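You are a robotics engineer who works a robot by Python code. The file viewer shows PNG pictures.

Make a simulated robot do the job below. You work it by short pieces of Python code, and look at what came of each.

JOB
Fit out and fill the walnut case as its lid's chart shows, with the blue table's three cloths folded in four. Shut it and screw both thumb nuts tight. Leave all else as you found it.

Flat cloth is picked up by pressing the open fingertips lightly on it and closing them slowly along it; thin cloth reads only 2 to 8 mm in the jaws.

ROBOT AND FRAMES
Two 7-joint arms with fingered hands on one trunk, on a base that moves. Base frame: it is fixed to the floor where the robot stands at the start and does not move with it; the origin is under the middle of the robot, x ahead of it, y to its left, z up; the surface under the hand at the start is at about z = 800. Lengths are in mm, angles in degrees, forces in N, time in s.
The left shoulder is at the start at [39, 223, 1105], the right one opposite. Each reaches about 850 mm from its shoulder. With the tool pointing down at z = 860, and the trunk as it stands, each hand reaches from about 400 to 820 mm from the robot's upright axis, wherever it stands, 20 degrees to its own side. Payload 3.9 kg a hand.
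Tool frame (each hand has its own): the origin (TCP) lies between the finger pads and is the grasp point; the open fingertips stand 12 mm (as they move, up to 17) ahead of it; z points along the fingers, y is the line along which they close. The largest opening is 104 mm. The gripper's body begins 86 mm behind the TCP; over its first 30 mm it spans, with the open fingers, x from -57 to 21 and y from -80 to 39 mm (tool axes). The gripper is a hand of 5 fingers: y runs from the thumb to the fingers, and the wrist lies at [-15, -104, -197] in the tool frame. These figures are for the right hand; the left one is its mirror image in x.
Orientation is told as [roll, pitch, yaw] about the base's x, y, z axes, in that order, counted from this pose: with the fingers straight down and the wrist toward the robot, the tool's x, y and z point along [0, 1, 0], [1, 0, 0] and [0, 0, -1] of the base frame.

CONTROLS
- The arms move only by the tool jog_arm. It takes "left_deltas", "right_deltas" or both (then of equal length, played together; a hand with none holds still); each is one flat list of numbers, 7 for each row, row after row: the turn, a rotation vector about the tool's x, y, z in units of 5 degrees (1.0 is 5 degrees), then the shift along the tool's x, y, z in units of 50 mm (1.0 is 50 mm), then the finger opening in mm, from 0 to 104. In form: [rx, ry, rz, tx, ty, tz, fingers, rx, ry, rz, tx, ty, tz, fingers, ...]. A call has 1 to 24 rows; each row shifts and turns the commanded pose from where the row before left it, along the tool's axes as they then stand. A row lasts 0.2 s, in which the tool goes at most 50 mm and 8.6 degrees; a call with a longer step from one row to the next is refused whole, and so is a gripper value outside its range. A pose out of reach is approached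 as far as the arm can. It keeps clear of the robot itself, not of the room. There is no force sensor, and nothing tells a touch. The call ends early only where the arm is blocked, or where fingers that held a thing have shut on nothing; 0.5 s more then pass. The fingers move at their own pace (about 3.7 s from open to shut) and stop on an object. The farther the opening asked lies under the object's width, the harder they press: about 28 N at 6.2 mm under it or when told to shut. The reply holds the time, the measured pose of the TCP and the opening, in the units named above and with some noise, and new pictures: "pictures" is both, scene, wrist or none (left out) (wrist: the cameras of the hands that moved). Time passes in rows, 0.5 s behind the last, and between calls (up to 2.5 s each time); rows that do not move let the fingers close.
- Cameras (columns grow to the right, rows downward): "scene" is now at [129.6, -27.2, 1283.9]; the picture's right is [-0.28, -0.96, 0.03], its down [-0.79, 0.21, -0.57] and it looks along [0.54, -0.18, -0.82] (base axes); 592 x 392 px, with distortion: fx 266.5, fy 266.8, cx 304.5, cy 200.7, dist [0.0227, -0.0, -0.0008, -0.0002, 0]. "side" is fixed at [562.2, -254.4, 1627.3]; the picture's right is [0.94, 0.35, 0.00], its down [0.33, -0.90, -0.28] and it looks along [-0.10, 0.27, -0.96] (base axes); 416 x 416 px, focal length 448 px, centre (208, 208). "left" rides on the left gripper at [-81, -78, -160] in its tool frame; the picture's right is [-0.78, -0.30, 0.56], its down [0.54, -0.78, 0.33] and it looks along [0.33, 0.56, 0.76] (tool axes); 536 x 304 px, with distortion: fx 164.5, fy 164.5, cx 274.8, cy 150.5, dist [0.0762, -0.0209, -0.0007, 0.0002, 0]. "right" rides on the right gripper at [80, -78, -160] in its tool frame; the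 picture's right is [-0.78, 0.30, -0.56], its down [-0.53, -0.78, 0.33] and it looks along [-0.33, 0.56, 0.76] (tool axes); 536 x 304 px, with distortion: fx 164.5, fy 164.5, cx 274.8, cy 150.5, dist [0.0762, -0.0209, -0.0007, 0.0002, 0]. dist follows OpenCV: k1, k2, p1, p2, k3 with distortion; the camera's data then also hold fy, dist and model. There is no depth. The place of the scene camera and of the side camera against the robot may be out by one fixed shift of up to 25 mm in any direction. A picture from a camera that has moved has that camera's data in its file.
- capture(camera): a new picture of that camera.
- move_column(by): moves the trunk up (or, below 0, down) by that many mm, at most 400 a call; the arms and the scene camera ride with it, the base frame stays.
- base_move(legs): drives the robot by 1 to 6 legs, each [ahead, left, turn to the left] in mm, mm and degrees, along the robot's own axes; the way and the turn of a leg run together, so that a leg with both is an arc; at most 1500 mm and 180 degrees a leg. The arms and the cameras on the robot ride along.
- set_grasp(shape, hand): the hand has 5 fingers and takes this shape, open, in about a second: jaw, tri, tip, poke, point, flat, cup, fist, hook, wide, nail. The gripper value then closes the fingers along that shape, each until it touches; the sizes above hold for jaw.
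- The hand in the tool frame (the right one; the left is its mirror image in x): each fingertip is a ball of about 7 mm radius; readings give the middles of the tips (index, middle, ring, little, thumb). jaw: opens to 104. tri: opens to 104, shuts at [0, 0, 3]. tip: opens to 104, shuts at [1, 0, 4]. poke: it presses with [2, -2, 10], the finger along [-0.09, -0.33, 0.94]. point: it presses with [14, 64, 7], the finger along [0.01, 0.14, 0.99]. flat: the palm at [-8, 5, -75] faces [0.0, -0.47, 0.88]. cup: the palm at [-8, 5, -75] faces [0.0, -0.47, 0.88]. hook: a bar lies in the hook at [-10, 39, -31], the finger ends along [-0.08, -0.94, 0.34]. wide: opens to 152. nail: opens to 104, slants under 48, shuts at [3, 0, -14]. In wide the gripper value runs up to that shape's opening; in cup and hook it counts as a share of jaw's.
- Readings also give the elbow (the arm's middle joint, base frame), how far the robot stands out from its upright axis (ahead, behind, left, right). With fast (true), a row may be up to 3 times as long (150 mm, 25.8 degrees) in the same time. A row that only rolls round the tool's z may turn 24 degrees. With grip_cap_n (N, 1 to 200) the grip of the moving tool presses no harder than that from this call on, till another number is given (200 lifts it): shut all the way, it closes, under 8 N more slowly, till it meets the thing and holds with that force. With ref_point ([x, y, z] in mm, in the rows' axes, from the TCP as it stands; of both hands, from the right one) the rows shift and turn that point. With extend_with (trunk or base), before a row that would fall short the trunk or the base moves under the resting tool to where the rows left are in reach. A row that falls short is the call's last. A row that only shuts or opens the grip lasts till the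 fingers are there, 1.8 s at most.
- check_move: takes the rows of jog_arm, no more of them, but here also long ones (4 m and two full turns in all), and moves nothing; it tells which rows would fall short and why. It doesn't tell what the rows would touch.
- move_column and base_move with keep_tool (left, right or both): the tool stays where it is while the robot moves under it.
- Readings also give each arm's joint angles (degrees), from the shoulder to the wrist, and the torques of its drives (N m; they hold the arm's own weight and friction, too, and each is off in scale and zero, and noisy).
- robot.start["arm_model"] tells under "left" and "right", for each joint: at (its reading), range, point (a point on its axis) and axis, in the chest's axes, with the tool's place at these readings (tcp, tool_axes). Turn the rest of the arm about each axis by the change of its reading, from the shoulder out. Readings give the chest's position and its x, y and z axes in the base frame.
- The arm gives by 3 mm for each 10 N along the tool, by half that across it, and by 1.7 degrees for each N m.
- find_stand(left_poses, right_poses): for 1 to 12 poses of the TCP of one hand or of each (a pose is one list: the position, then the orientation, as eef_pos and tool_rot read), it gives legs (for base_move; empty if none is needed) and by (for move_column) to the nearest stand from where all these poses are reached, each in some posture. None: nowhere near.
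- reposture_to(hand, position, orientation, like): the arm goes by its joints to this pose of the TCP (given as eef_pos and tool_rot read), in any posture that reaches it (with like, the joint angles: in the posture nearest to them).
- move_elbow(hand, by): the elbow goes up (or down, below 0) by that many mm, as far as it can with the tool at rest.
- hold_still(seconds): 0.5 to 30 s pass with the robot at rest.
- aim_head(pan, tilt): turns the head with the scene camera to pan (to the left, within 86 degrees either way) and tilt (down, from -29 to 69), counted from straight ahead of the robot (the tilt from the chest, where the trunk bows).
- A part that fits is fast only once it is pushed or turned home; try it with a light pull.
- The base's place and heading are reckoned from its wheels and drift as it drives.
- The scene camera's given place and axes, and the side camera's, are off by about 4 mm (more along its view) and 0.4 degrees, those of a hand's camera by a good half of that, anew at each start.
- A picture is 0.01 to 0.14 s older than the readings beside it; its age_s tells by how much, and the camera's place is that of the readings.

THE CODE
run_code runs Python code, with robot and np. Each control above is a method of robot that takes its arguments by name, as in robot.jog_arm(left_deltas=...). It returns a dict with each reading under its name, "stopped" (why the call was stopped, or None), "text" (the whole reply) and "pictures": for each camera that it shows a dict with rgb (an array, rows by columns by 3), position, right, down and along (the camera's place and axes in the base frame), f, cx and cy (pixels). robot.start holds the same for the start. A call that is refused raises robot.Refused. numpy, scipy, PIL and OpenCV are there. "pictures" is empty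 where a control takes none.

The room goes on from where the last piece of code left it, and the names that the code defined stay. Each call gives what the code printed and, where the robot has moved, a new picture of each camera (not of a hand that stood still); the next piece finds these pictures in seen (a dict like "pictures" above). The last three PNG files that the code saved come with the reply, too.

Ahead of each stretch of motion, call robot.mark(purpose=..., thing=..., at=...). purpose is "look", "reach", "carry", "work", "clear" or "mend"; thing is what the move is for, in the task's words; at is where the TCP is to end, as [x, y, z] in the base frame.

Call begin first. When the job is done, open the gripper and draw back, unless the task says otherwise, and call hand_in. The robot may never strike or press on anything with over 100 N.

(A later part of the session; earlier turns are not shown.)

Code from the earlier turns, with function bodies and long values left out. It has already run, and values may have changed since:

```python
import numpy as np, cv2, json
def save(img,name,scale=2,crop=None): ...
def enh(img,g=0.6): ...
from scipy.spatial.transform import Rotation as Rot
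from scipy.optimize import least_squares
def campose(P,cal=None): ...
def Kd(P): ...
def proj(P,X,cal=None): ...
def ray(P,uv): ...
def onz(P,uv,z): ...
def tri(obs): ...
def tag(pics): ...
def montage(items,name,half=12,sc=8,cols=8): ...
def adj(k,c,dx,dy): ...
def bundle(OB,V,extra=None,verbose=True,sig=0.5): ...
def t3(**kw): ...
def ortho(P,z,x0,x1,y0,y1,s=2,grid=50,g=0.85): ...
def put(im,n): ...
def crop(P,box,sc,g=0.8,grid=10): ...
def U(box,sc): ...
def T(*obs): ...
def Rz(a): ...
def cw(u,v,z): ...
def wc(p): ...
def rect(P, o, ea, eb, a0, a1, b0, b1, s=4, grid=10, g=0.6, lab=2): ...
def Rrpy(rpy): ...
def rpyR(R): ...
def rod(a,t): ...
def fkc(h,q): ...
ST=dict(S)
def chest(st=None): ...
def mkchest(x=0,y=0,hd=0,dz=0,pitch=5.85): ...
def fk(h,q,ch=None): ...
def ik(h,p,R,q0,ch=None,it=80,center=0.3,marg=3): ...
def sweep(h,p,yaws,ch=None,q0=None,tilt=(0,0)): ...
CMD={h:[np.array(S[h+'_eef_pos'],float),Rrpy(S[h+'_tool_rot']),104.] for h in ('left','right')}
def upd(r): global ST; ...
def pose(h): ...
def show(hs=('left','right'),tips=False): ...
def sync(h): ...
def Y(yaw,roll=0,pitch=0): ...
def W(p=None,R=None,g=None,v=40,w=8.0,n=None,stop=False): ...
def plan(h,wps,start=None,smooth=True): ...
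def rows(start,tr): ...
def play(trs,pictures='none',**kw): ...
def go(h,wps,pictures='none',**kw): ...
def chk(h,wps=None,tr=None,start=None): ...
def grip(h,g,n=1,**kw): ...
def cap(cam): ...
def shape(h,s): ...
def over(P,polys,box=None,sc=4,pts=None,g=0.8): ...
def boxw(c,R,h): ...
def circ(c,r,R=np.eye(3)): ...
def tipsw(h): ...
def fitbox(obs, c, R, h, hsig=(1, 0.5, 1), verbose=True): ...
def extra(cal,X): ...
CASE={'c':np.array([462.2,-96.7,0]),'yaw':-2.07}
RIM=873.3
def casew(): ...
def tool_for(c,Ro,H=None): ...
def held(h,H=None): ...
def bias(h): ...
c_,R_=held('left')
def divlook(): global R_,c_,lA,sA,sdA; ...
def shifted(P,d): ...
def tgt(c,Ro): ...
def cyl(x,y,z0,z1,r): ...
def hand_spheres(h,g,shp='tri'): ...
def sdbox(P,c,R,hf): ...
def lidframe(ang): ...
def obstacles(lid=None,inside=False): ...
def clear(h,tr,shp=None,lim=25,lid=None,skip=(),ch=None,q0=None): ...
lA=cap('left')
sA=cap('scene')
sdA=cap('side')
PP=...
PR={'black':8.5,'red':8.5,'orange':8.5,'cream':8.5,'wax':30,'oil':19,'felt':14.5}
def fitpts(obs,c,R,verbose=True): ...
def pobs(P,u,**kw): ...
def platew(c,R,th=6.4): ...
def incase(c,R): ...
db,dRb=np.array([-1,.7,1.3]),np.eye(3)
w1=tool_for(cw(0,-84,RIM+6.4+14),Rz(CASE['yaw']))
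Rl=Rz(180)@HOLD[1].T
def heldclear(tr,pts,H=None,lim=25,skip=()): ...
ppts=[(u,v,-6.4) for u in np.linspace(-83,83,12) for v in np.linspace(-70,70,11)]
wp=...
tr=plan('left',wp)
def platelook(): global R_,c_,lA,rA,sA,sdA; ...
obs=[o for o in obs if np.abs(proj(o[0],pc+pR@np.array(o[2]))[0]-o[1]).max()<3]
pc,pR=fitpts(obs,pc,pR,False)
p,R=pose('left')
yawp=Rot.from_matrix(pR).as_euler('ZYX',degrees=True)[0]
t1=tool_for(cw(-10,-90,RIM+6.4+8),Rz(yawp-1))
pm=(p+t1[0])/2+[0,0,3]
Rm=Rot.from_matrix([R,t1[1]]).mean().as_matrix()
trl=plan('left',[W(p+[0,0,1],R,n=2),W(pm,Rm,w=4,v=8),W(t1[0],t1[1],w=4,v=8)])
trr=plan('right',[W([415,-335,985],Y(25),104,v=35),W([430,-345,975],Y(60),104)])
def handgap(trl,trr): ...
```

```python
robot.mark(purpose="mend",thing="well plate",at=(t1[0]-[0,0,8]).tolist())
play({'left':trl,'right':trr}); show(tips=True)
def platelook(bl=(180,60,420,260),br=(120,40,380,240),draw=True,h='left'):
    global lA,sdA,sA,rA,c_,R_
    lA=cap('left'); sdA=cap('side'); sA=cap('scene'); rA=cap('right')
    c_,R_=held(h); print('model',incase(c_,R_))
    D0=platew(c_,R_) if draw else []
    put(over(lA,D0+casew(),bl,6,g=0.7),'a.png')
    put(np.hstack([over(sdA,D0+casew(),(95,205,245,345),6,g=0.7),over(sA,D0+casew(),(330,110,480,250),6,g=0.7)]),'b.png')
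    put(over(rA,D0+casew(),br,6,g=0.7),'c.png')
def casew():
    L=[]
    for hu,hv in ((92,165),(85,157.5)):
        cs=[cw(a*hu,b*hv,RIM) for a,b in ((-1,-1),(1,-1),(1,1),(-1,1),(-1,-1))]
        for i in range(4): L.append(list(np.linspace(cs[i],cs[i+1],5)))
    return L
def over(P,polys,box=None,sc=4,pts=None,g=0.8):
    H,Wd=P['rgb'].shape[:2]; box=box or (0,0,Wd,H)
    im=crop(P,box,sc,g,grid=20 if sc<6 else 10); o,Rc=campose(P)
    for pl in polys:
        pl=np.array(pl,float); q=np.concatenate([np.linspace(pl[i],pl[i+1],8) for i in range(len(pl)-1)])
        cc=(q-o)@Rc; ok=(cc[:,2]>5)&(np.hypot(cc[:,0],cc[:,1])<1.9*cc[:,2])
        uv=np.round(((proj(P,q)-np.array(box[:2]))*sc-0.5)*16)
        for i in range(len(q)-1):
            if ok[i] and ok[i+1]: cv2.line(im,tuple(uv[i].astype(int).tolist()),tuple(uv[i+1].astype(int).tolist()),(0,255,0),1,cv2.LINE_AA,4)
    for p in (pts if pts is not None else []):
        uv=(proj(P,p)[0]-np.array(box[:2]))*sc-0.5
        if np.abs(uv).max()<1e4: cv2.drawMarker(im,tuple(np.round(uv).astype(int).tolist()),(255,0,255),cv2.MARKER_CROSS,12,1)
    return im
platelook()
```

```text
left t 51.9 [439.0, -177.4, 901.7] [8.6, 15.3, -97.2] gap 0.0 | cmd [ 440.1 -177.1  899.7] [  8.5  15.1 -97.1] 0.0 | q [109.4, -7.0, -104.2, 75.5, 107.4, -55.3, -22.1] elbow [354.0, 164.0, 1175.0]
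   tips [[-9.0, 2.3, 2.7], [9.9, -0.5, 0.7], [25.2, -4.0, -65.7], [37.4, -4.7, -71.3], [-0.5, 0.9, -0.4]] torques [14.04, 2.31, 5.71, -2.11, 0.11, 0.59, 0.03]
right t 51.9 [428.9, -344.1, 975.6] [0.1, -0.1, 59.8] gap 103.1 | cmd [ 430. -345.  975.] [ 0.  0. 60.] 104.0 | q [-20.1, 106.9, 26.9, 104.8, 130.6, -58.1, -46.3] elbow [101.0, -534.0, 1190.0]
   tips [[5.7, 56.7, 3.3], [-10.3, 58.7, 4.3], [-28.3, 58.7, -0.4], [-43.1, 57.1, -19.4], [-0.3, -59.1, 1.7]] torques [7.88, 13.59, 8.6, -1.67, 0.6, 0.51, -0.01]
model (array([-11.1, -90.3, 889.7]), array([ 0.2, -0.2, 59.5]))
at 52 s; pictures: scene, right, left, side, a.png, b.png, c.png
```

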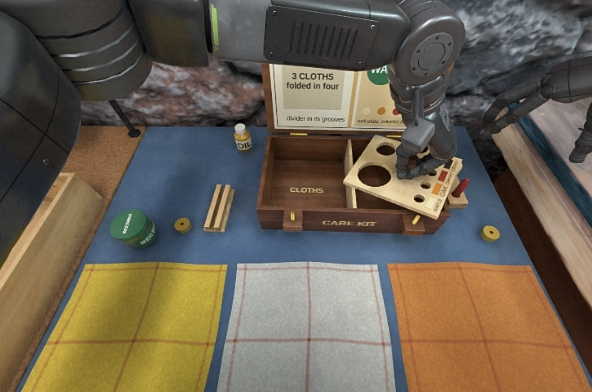

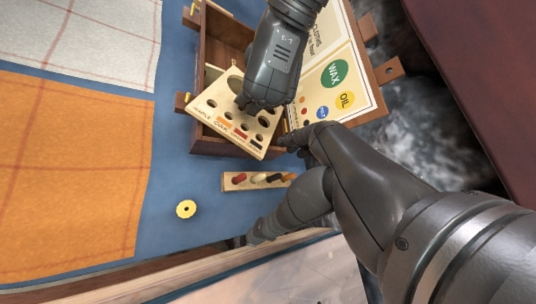

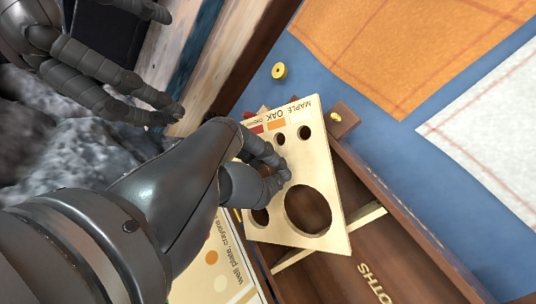

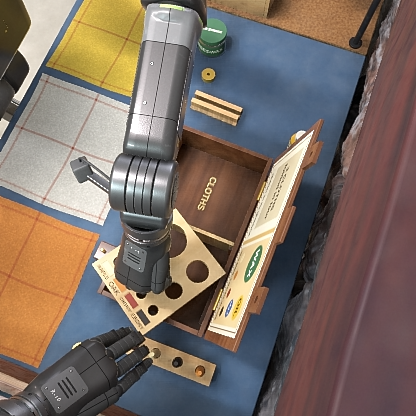

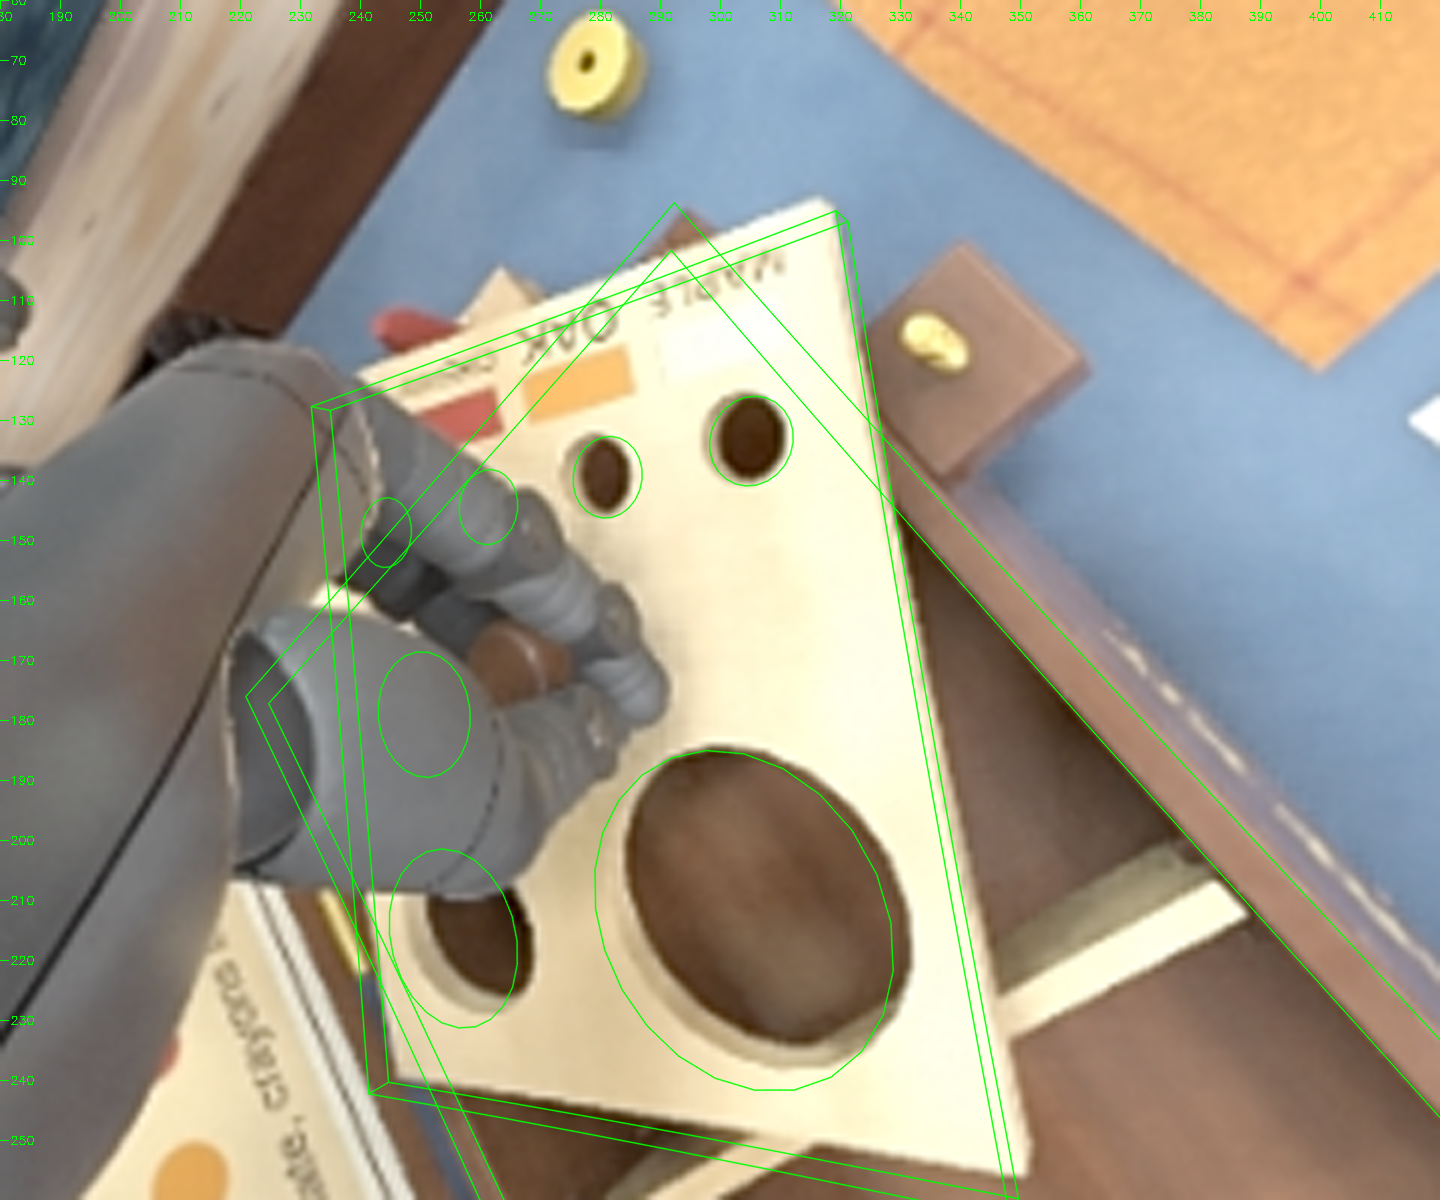

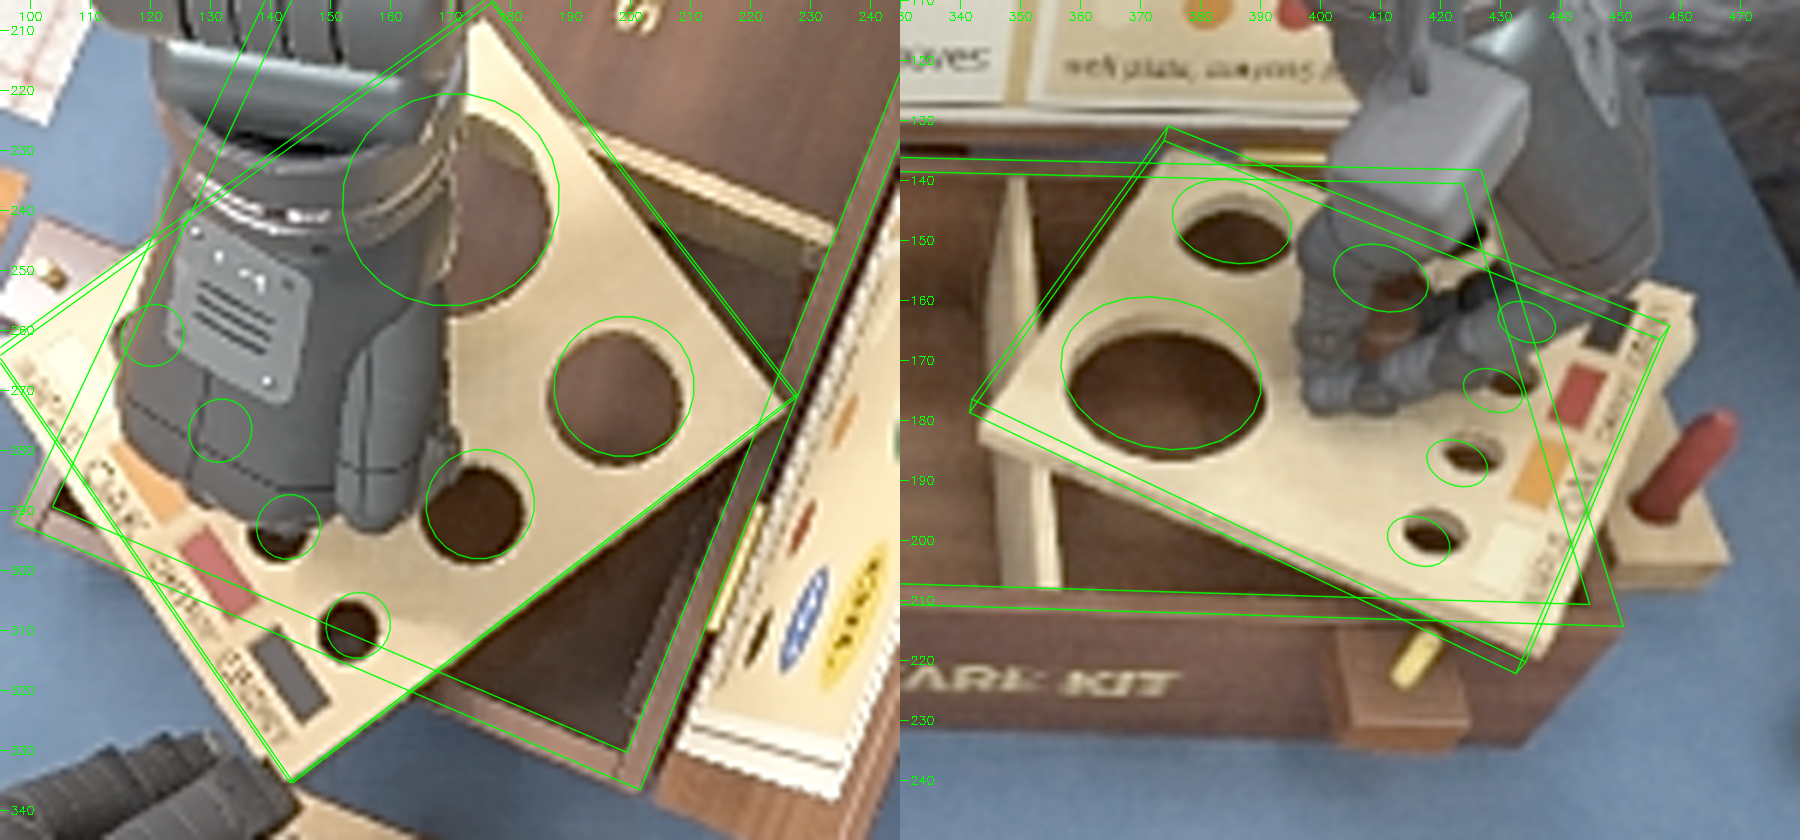

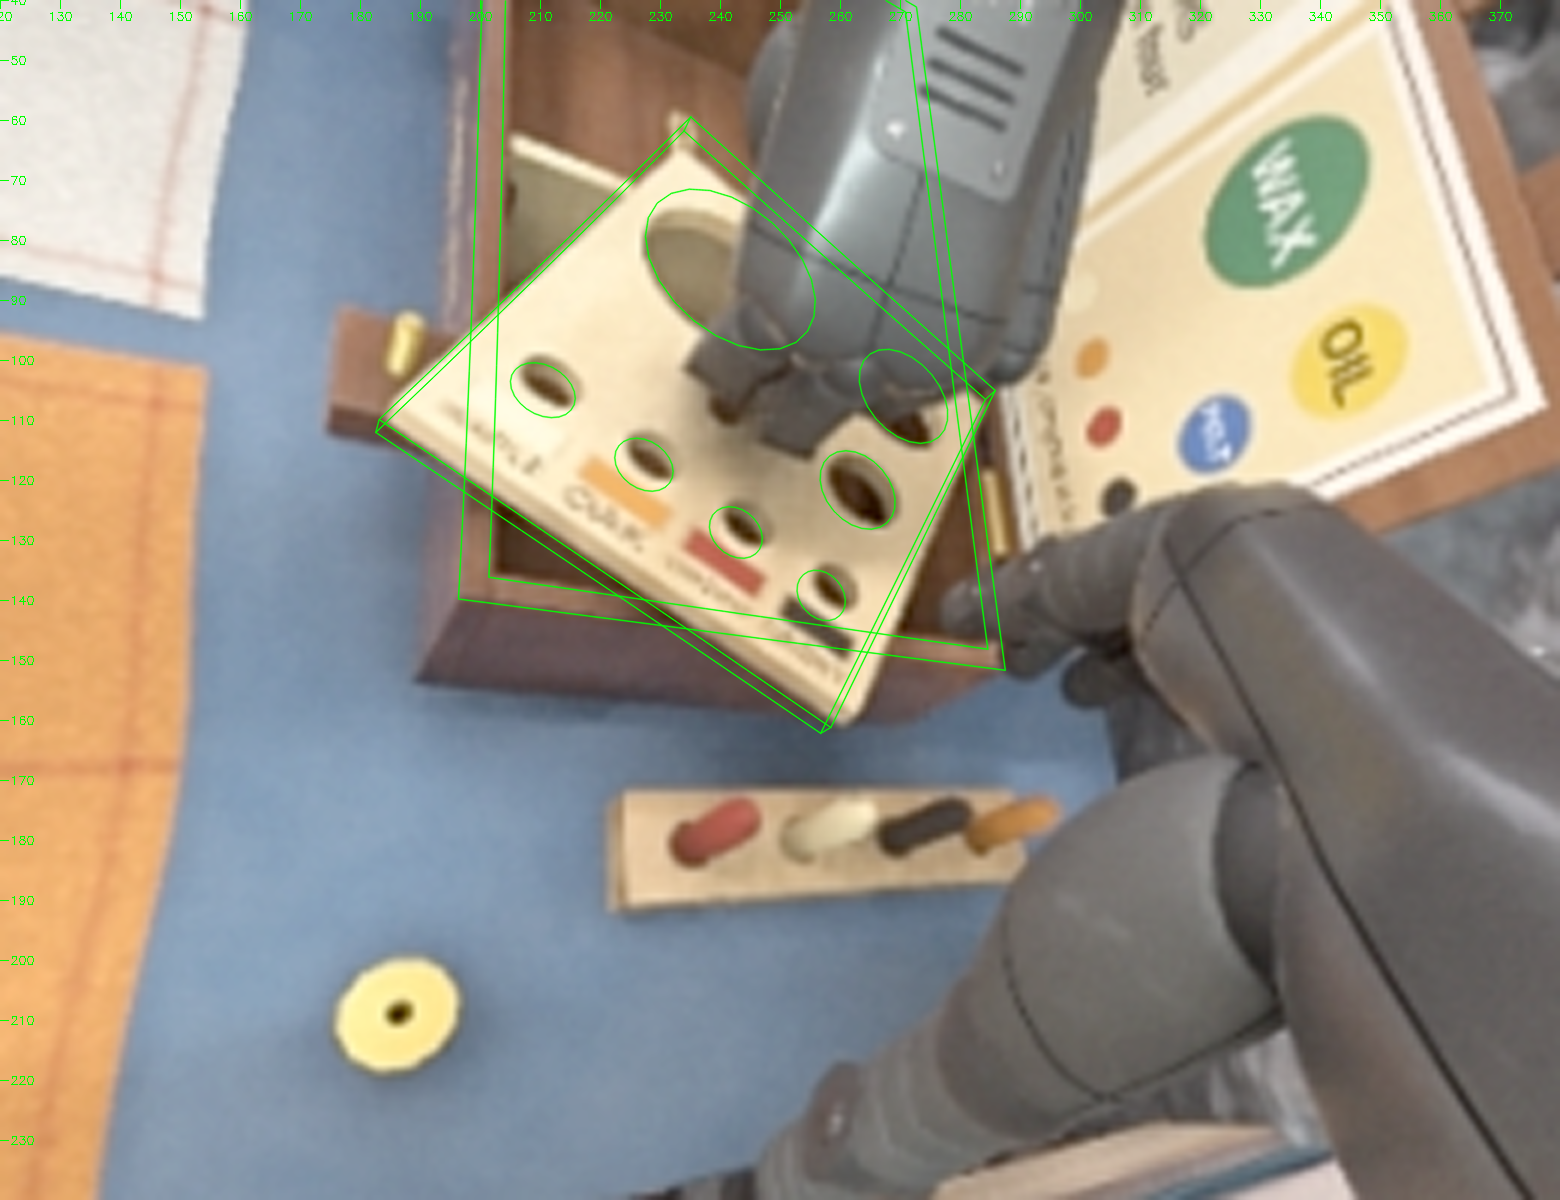

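```python
def holefit(P,c,R,keys,rng=3.0,show_=None):
    """edge points of the plate's top outline and holes, for automatic fitting"""
    pass
def edgefit(views,pts,tang,c,R,iters=(5,3,2,1.5),masks=None,verbose=True,sign=None,prior=(20,20)):
    """pts: model points on edges, tang: their tangents; finds the strongest step across each and fits the pose"""
    pts=np.array(pts,float); tang=np.array(tang,float)
    from scipy.ndimage import map_coordinates as mc
    labs=[cv2.GaussianBlur(cv2.cvtColor(P['rgb'],cv2.COLOR_RGB2LAB).astype(np.float32),(0,0),0.6) for P in views]
    c0,R0_=c.copy(),R.copy()
    for rg in iters:
        M=[]
        for vi,(P,lab) in enumerate(zip(views,labs)):
            Xw=c+pts@R.T; uv=proj(P,Xw); t=proj(P,Xw+tang@R.T*0.5)-uv; t/=np.linalg.norm(t,axis=1)[:,None]+1e-9; n=np.stack([-t[:,1],t[:,0]],1)
            s=np.arange(-rg-1,rg+1.01,0.25); Q=uv[:,None]+s[None,:,None]*n[:,None]-0.5
            prof=np.stack([mc(lab[...,k],[Q[...,1],Q[...,0]],order=1,mode='nearest') for k in range(3)],-1)
            gr=np.linalg.norm(prof[:,4:]-prof[:,:-4],axis=2); ss=s[2:-2]; j=gr.argmax(1)
            H_,W_=lab.shape[:2]; ok=(gr.max(1)>10)&(j>0)&(j<len(ss)-1)&(uv[:,0]>3)&(uv[:,0]<W_-3)&(uv[:,1]>3)&(uv[:,1]<H_-3)
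            if masks is not None: ok&=masks[vi](Xw,uv,prof)
            M.append((P,pts[ok],uv[ok]+ss[j[ok]][:,None]*n[ok],n[ok]))
        def f(x):
            Rr=Rot.from_rotvec(np.radians(x[3:])).as_matrix()@R
            return np.concatenate([((proj(P,c+x[:3]+m@Rr.T)-q)*n).sum(1)/0.4 for P,m,q,n in M if len(m)]+[(c+x[:3]-c0)/prior[0],np.degrees(Rot.from_matrix(Rr@R0_.T).as_rotvec())/prior[1]])
        so=least_squares(f,np.zeros(6),loss='cauchy',f_scale=1.2); c=c+so.x[:3]; R=Rot.from_rotvec(np.radians(so.x[3:])).as_matrix()@R
    if verbose: print('edges',[len(m[1]) for m in M],'median px %.2f'%(np.median(np.abs(so.fun))*.4))
    return c,R
def plate_edges():
    pts=[];tg=[]
    for k,r in PR.items():
        for t in np.linspace(0,2*np.pi,int(8+r*1.2),endpoint=False):
            pts.append([PP[k][0]+r*np.cos(t),PP[k][1]+r*np.sin(t),0]); tg.append([-np.sin(t),np.cos(t),0])
    for s in (-1,1):
        for u in np.linspace(-78,78,25): pts.append([u,s*70.4,0]); tg.append([1,0,0])
        for v in np.linspace(-65,65,22): pts.append([s*83.4,v,0]); tg.append([0,1,0])
    return np.array(pts),np.array(tg)
PE,PT=plate_edges()
def platemask(P,c,R):
    # keep only edges where the top face is the outline (the side wall faces away) and the plate side is bright
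    o=campose(P)[0]
    def m(Xw,uv,prof):
        out=np.cross(PT,[0,0,1.]); k=len(PE)-94
        out[:k]*=-1; out[k:]=np.sign(PE[k:])*(np.abs(PT[k:])<.5)*[1,1,0]
        away=((o-Xw)*(out@R.T)).sum(1)<0
        return away&(prof[...,0].max(1)>120)&(prof[...,2].max(1)>135)
    return m
def fitplate(views,c,R,iters=(5,3,2,1.5)):
    return edgefit(views,PE,PT,c,R,iters,masks=[platemask(P,c,R) for P in views])
pc,pR=fitplate([lA,sA,sdA,rA],c_,R_,(6,4,3,2,1.5))
print(incase(pc,pR)); D0=platew(pc,pR)
for k in ('FL','FR','BL','BR'): print(k,wc(pc+pR@np.array(PP[k]+(-6.4,))))
put(over(lA,D0,(180,60,420,260),6,g=0.7),'a.png')
put(np.hstack([over(sdA,D0,(95,205,245,345),6,g=0.7),over(sA,D0,(330,110,480,250),6,g=0.7)]),'b.png')
p,R=pose('left'); HOLD=(R.T@(pc-p),R.T@pR); yawp=Rot.from_matrix(Rz(CASE['yaw']).T@pR).as_euler('ZYX',degrees=True)[0]
def tp(u,v,z,yaw=0,tilt=(0,0)): return tool_for(cw(u,v,z),Rz(CASE['yaw'])@Rot.from_euler('xy',tilt,degrees=True).as_matrix()@Rz(yaw))
wp=[W(*tp(-18,-90,915,yawp),v=12),W(*tp(-18,-88,915,25),w=5),W(*tp(-6,-85,912,0),w=5),W(*tp(0,-84,893,0),v=8)]
tr=plan('left',wp); print(chk('left',tr=tr)); clear('left',tr); heldclear(tr,ppts); handgap(tr,[CMD['right']])
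tr2=plan('left',[W(*tp(0,-84,828,0))],start=tr[-1]); print(tr2[-1][0],rpyR(tr2[-1][1]),chk('left',tr=tr+tr2)); clear('left',tr+tr2)
```

```text
edges [40, 108, 105, 123] median px 0.31
(array([-11.7, -92.8, 891.7]), array([-6.3,  6.4, 59.4]))
FL [-114.7 -129.1  894.7]
FR [   6.7 -200.2  900.1]
BL [-30.5  12.8 870.7]
BR [ 90.9 -58.3 876.1]
every row is in reach
left fingertips at the last pose, as now bent (base frame): [[459.0, -160.0, 900.0], [467.0, -177.0, 906.0], [445.0, -189.0, 970.0], [448.0, -200.0, 977.0], [460.0, -167.0, 904.0]]
ik err 0.0 margin 12 end q [ 99. -11. -90.  60. 106. -81. -91.] {}
held {'lid': (4.6, 0), 'front': (13.4, 18), 'back': (5.4, 0), 'rwall': (13.7, 18), 'div': (4.5, 0), 'studR': (-2.6, 0)}
hands (30, 'palm', 'finger', 3)
[ 463.5 -168.1  839.1] [  10.3   23.7 -156.1] every row is in reach
left fingertips at the last pose, as now bent (base frame): [[459.0, -160.0, 835.0], [467.0, -177.0, 841.0], [445.0, -189.0, 905.0], [448.0, -200.0, 912.0], [460.0, -167.0, 839.0]]
ik err 0.0 margin 12 end q [ 91. -11. -91.  60.  99. -78. -92.] {'table': (23.8, 'finger', 22), 'front': (21.7, 'finger', 22), 'rwall': (23.7, 'curled', 22)}
at 52 s; pictures: scene, side, a.png, b.png
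```

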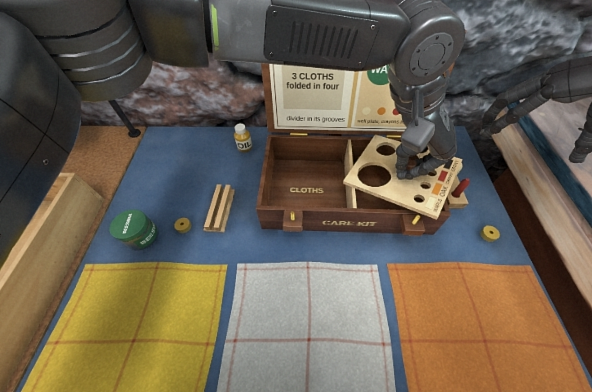

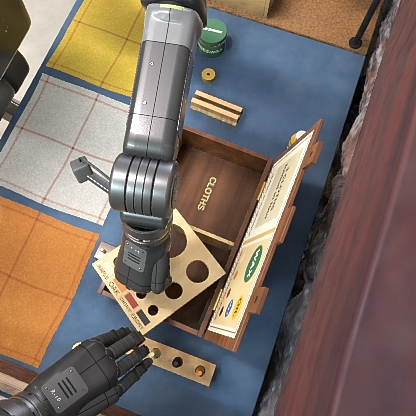

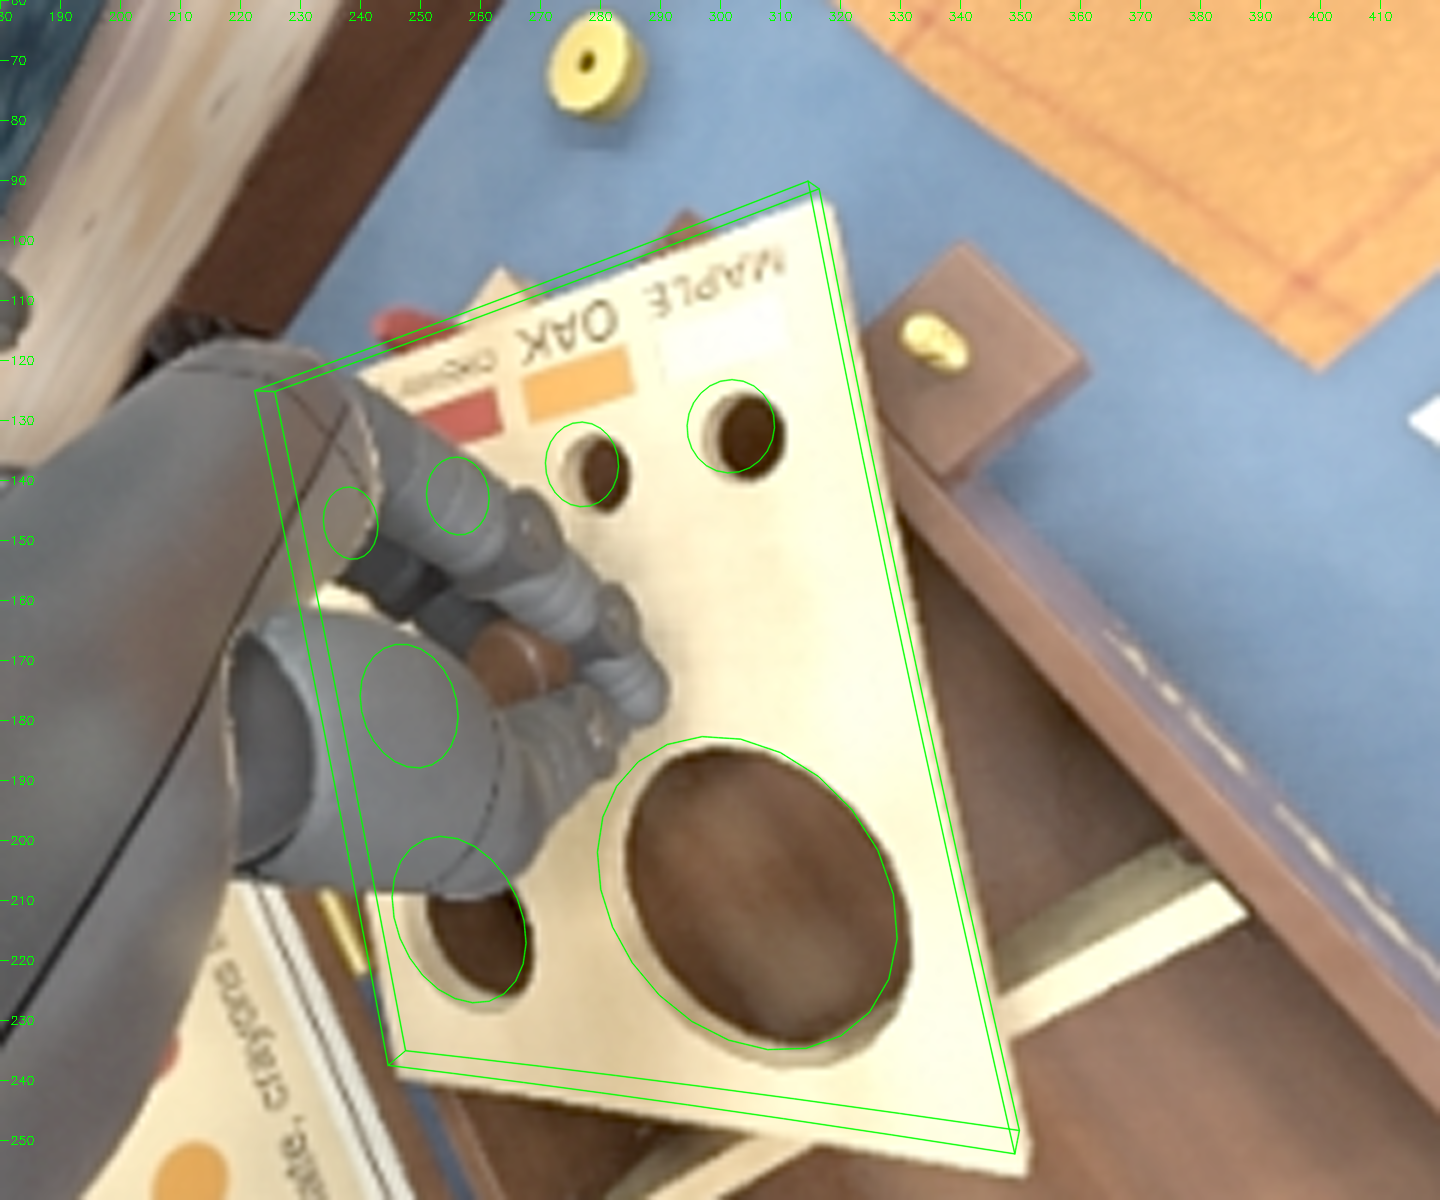

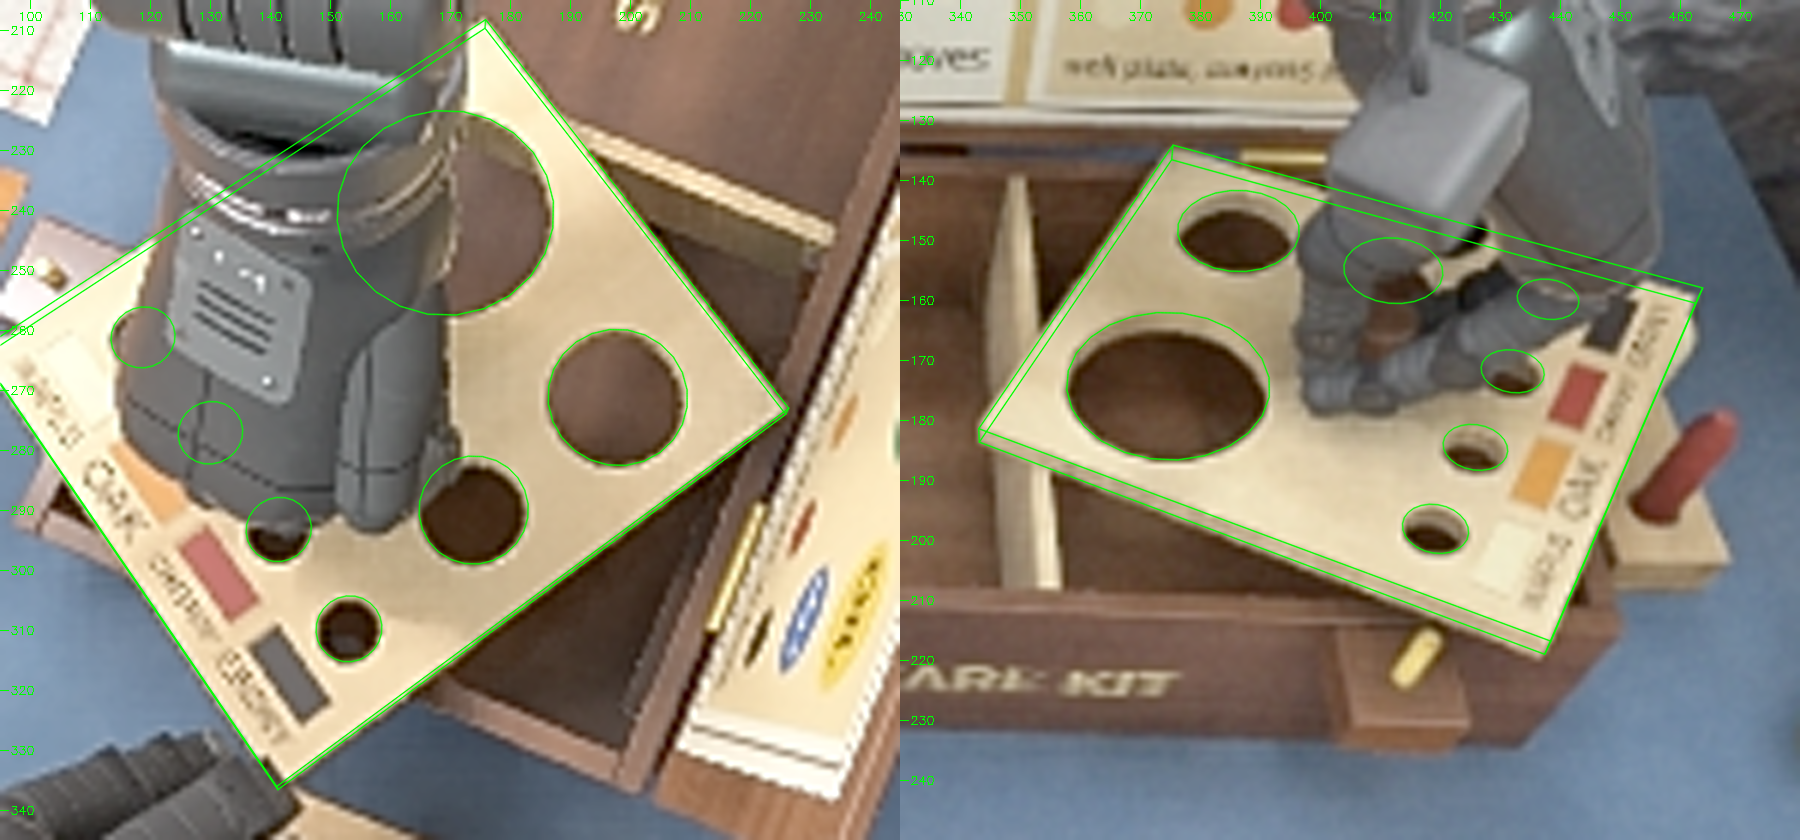

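```python
robot.mark(purpose="carry",thing="well plate",at=[463.5,-168,839])
go('left',[W(*tp(-18,-90,917,yawp),v=8,w=3)]); show('left',True)
def platefit(h='left',iters=(7,5,3,2,1.5),use='srd',bl=(180,60,420,290),br=(120,40,380,240),init=None):
    global lA,sdA,sA,rA,pc,pR
    lA=cap('left'); sdA=cap('side'); sA=cap('scene'); rA=cap('right')
    c_,R_=init or held(h); print('model',incase(c_,R_))
    vs={'s':sA,'d':sdA,'r':rA,'l':lA}
    pc,pR=fitplate([vs[k] for k in use],c_,R_,iters); print('fit',wc(pc),'yaw,pitch,roll',Rot.from_matrix(Rz(CASE['yaw']).T@pR).as_euler('ZYX',degrees=True))
    print({k:wc(pc+pR@np.array(PP[k]+(-6.4,))) for k in ('FL','FR','BL','BR')})
    D0=platew(pc,pR)
    put(over(lA,D0+casew(),bl,5,g=0.7),'a.png')
    put(np.hstack([over(sdA,D0+casew(),(85,195,245,345),6,g=0.7),over(sA,D0+casew(),(330,110,490,260),6,g=0.7)]),'b.png')
    put(over(rA,D0+casew(),br,6,g=0.7),'c.png')
platefit()
```

```text
left t 54.4 [430.9, -175.1, 929.3] [10.5, 23.7, -96.7] gap 0.0 | cmd [ 432.3 -175.9  928.1] [ 10.3  23.7 -96.8] 0.0 | q [106.8, -10.4, -94.5, 72.9, 97.1, -71.6, -18.5] elbow [352.0, 144.0, 1164.0]
   tips [[-9.3, 4.2, 3.8], [9.9, -0.5, 0.7], [25.2, -4.0, -65.7], [37.4, -4.7, -71.3], [-0.2, 2.5, -0.2]] torques [15.43, 2.16, 6.88, -1.27, -0.01, 0.34, 0.03]
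model (array([-19.4, -89.3, 918.2]), array([-0.1, -0.2, 59.3]))
edges [110, 119, 109] median px 0.25
fit [-18.9 -90.4 917.8] yaw,pitch,roll [60.6  3.5 -2.7]
{'FL': array([-121.1, -129. ,  913.2]), 'FR': array([   1.7, -197.7,  919.8]), 'BL': array([-39.4,  16. , 903.1]), 'BR': array([ 83.4, -52.7, 909.7])}
at 54 s; pictures: scene, left, side, a.png, b.png, c.png
```

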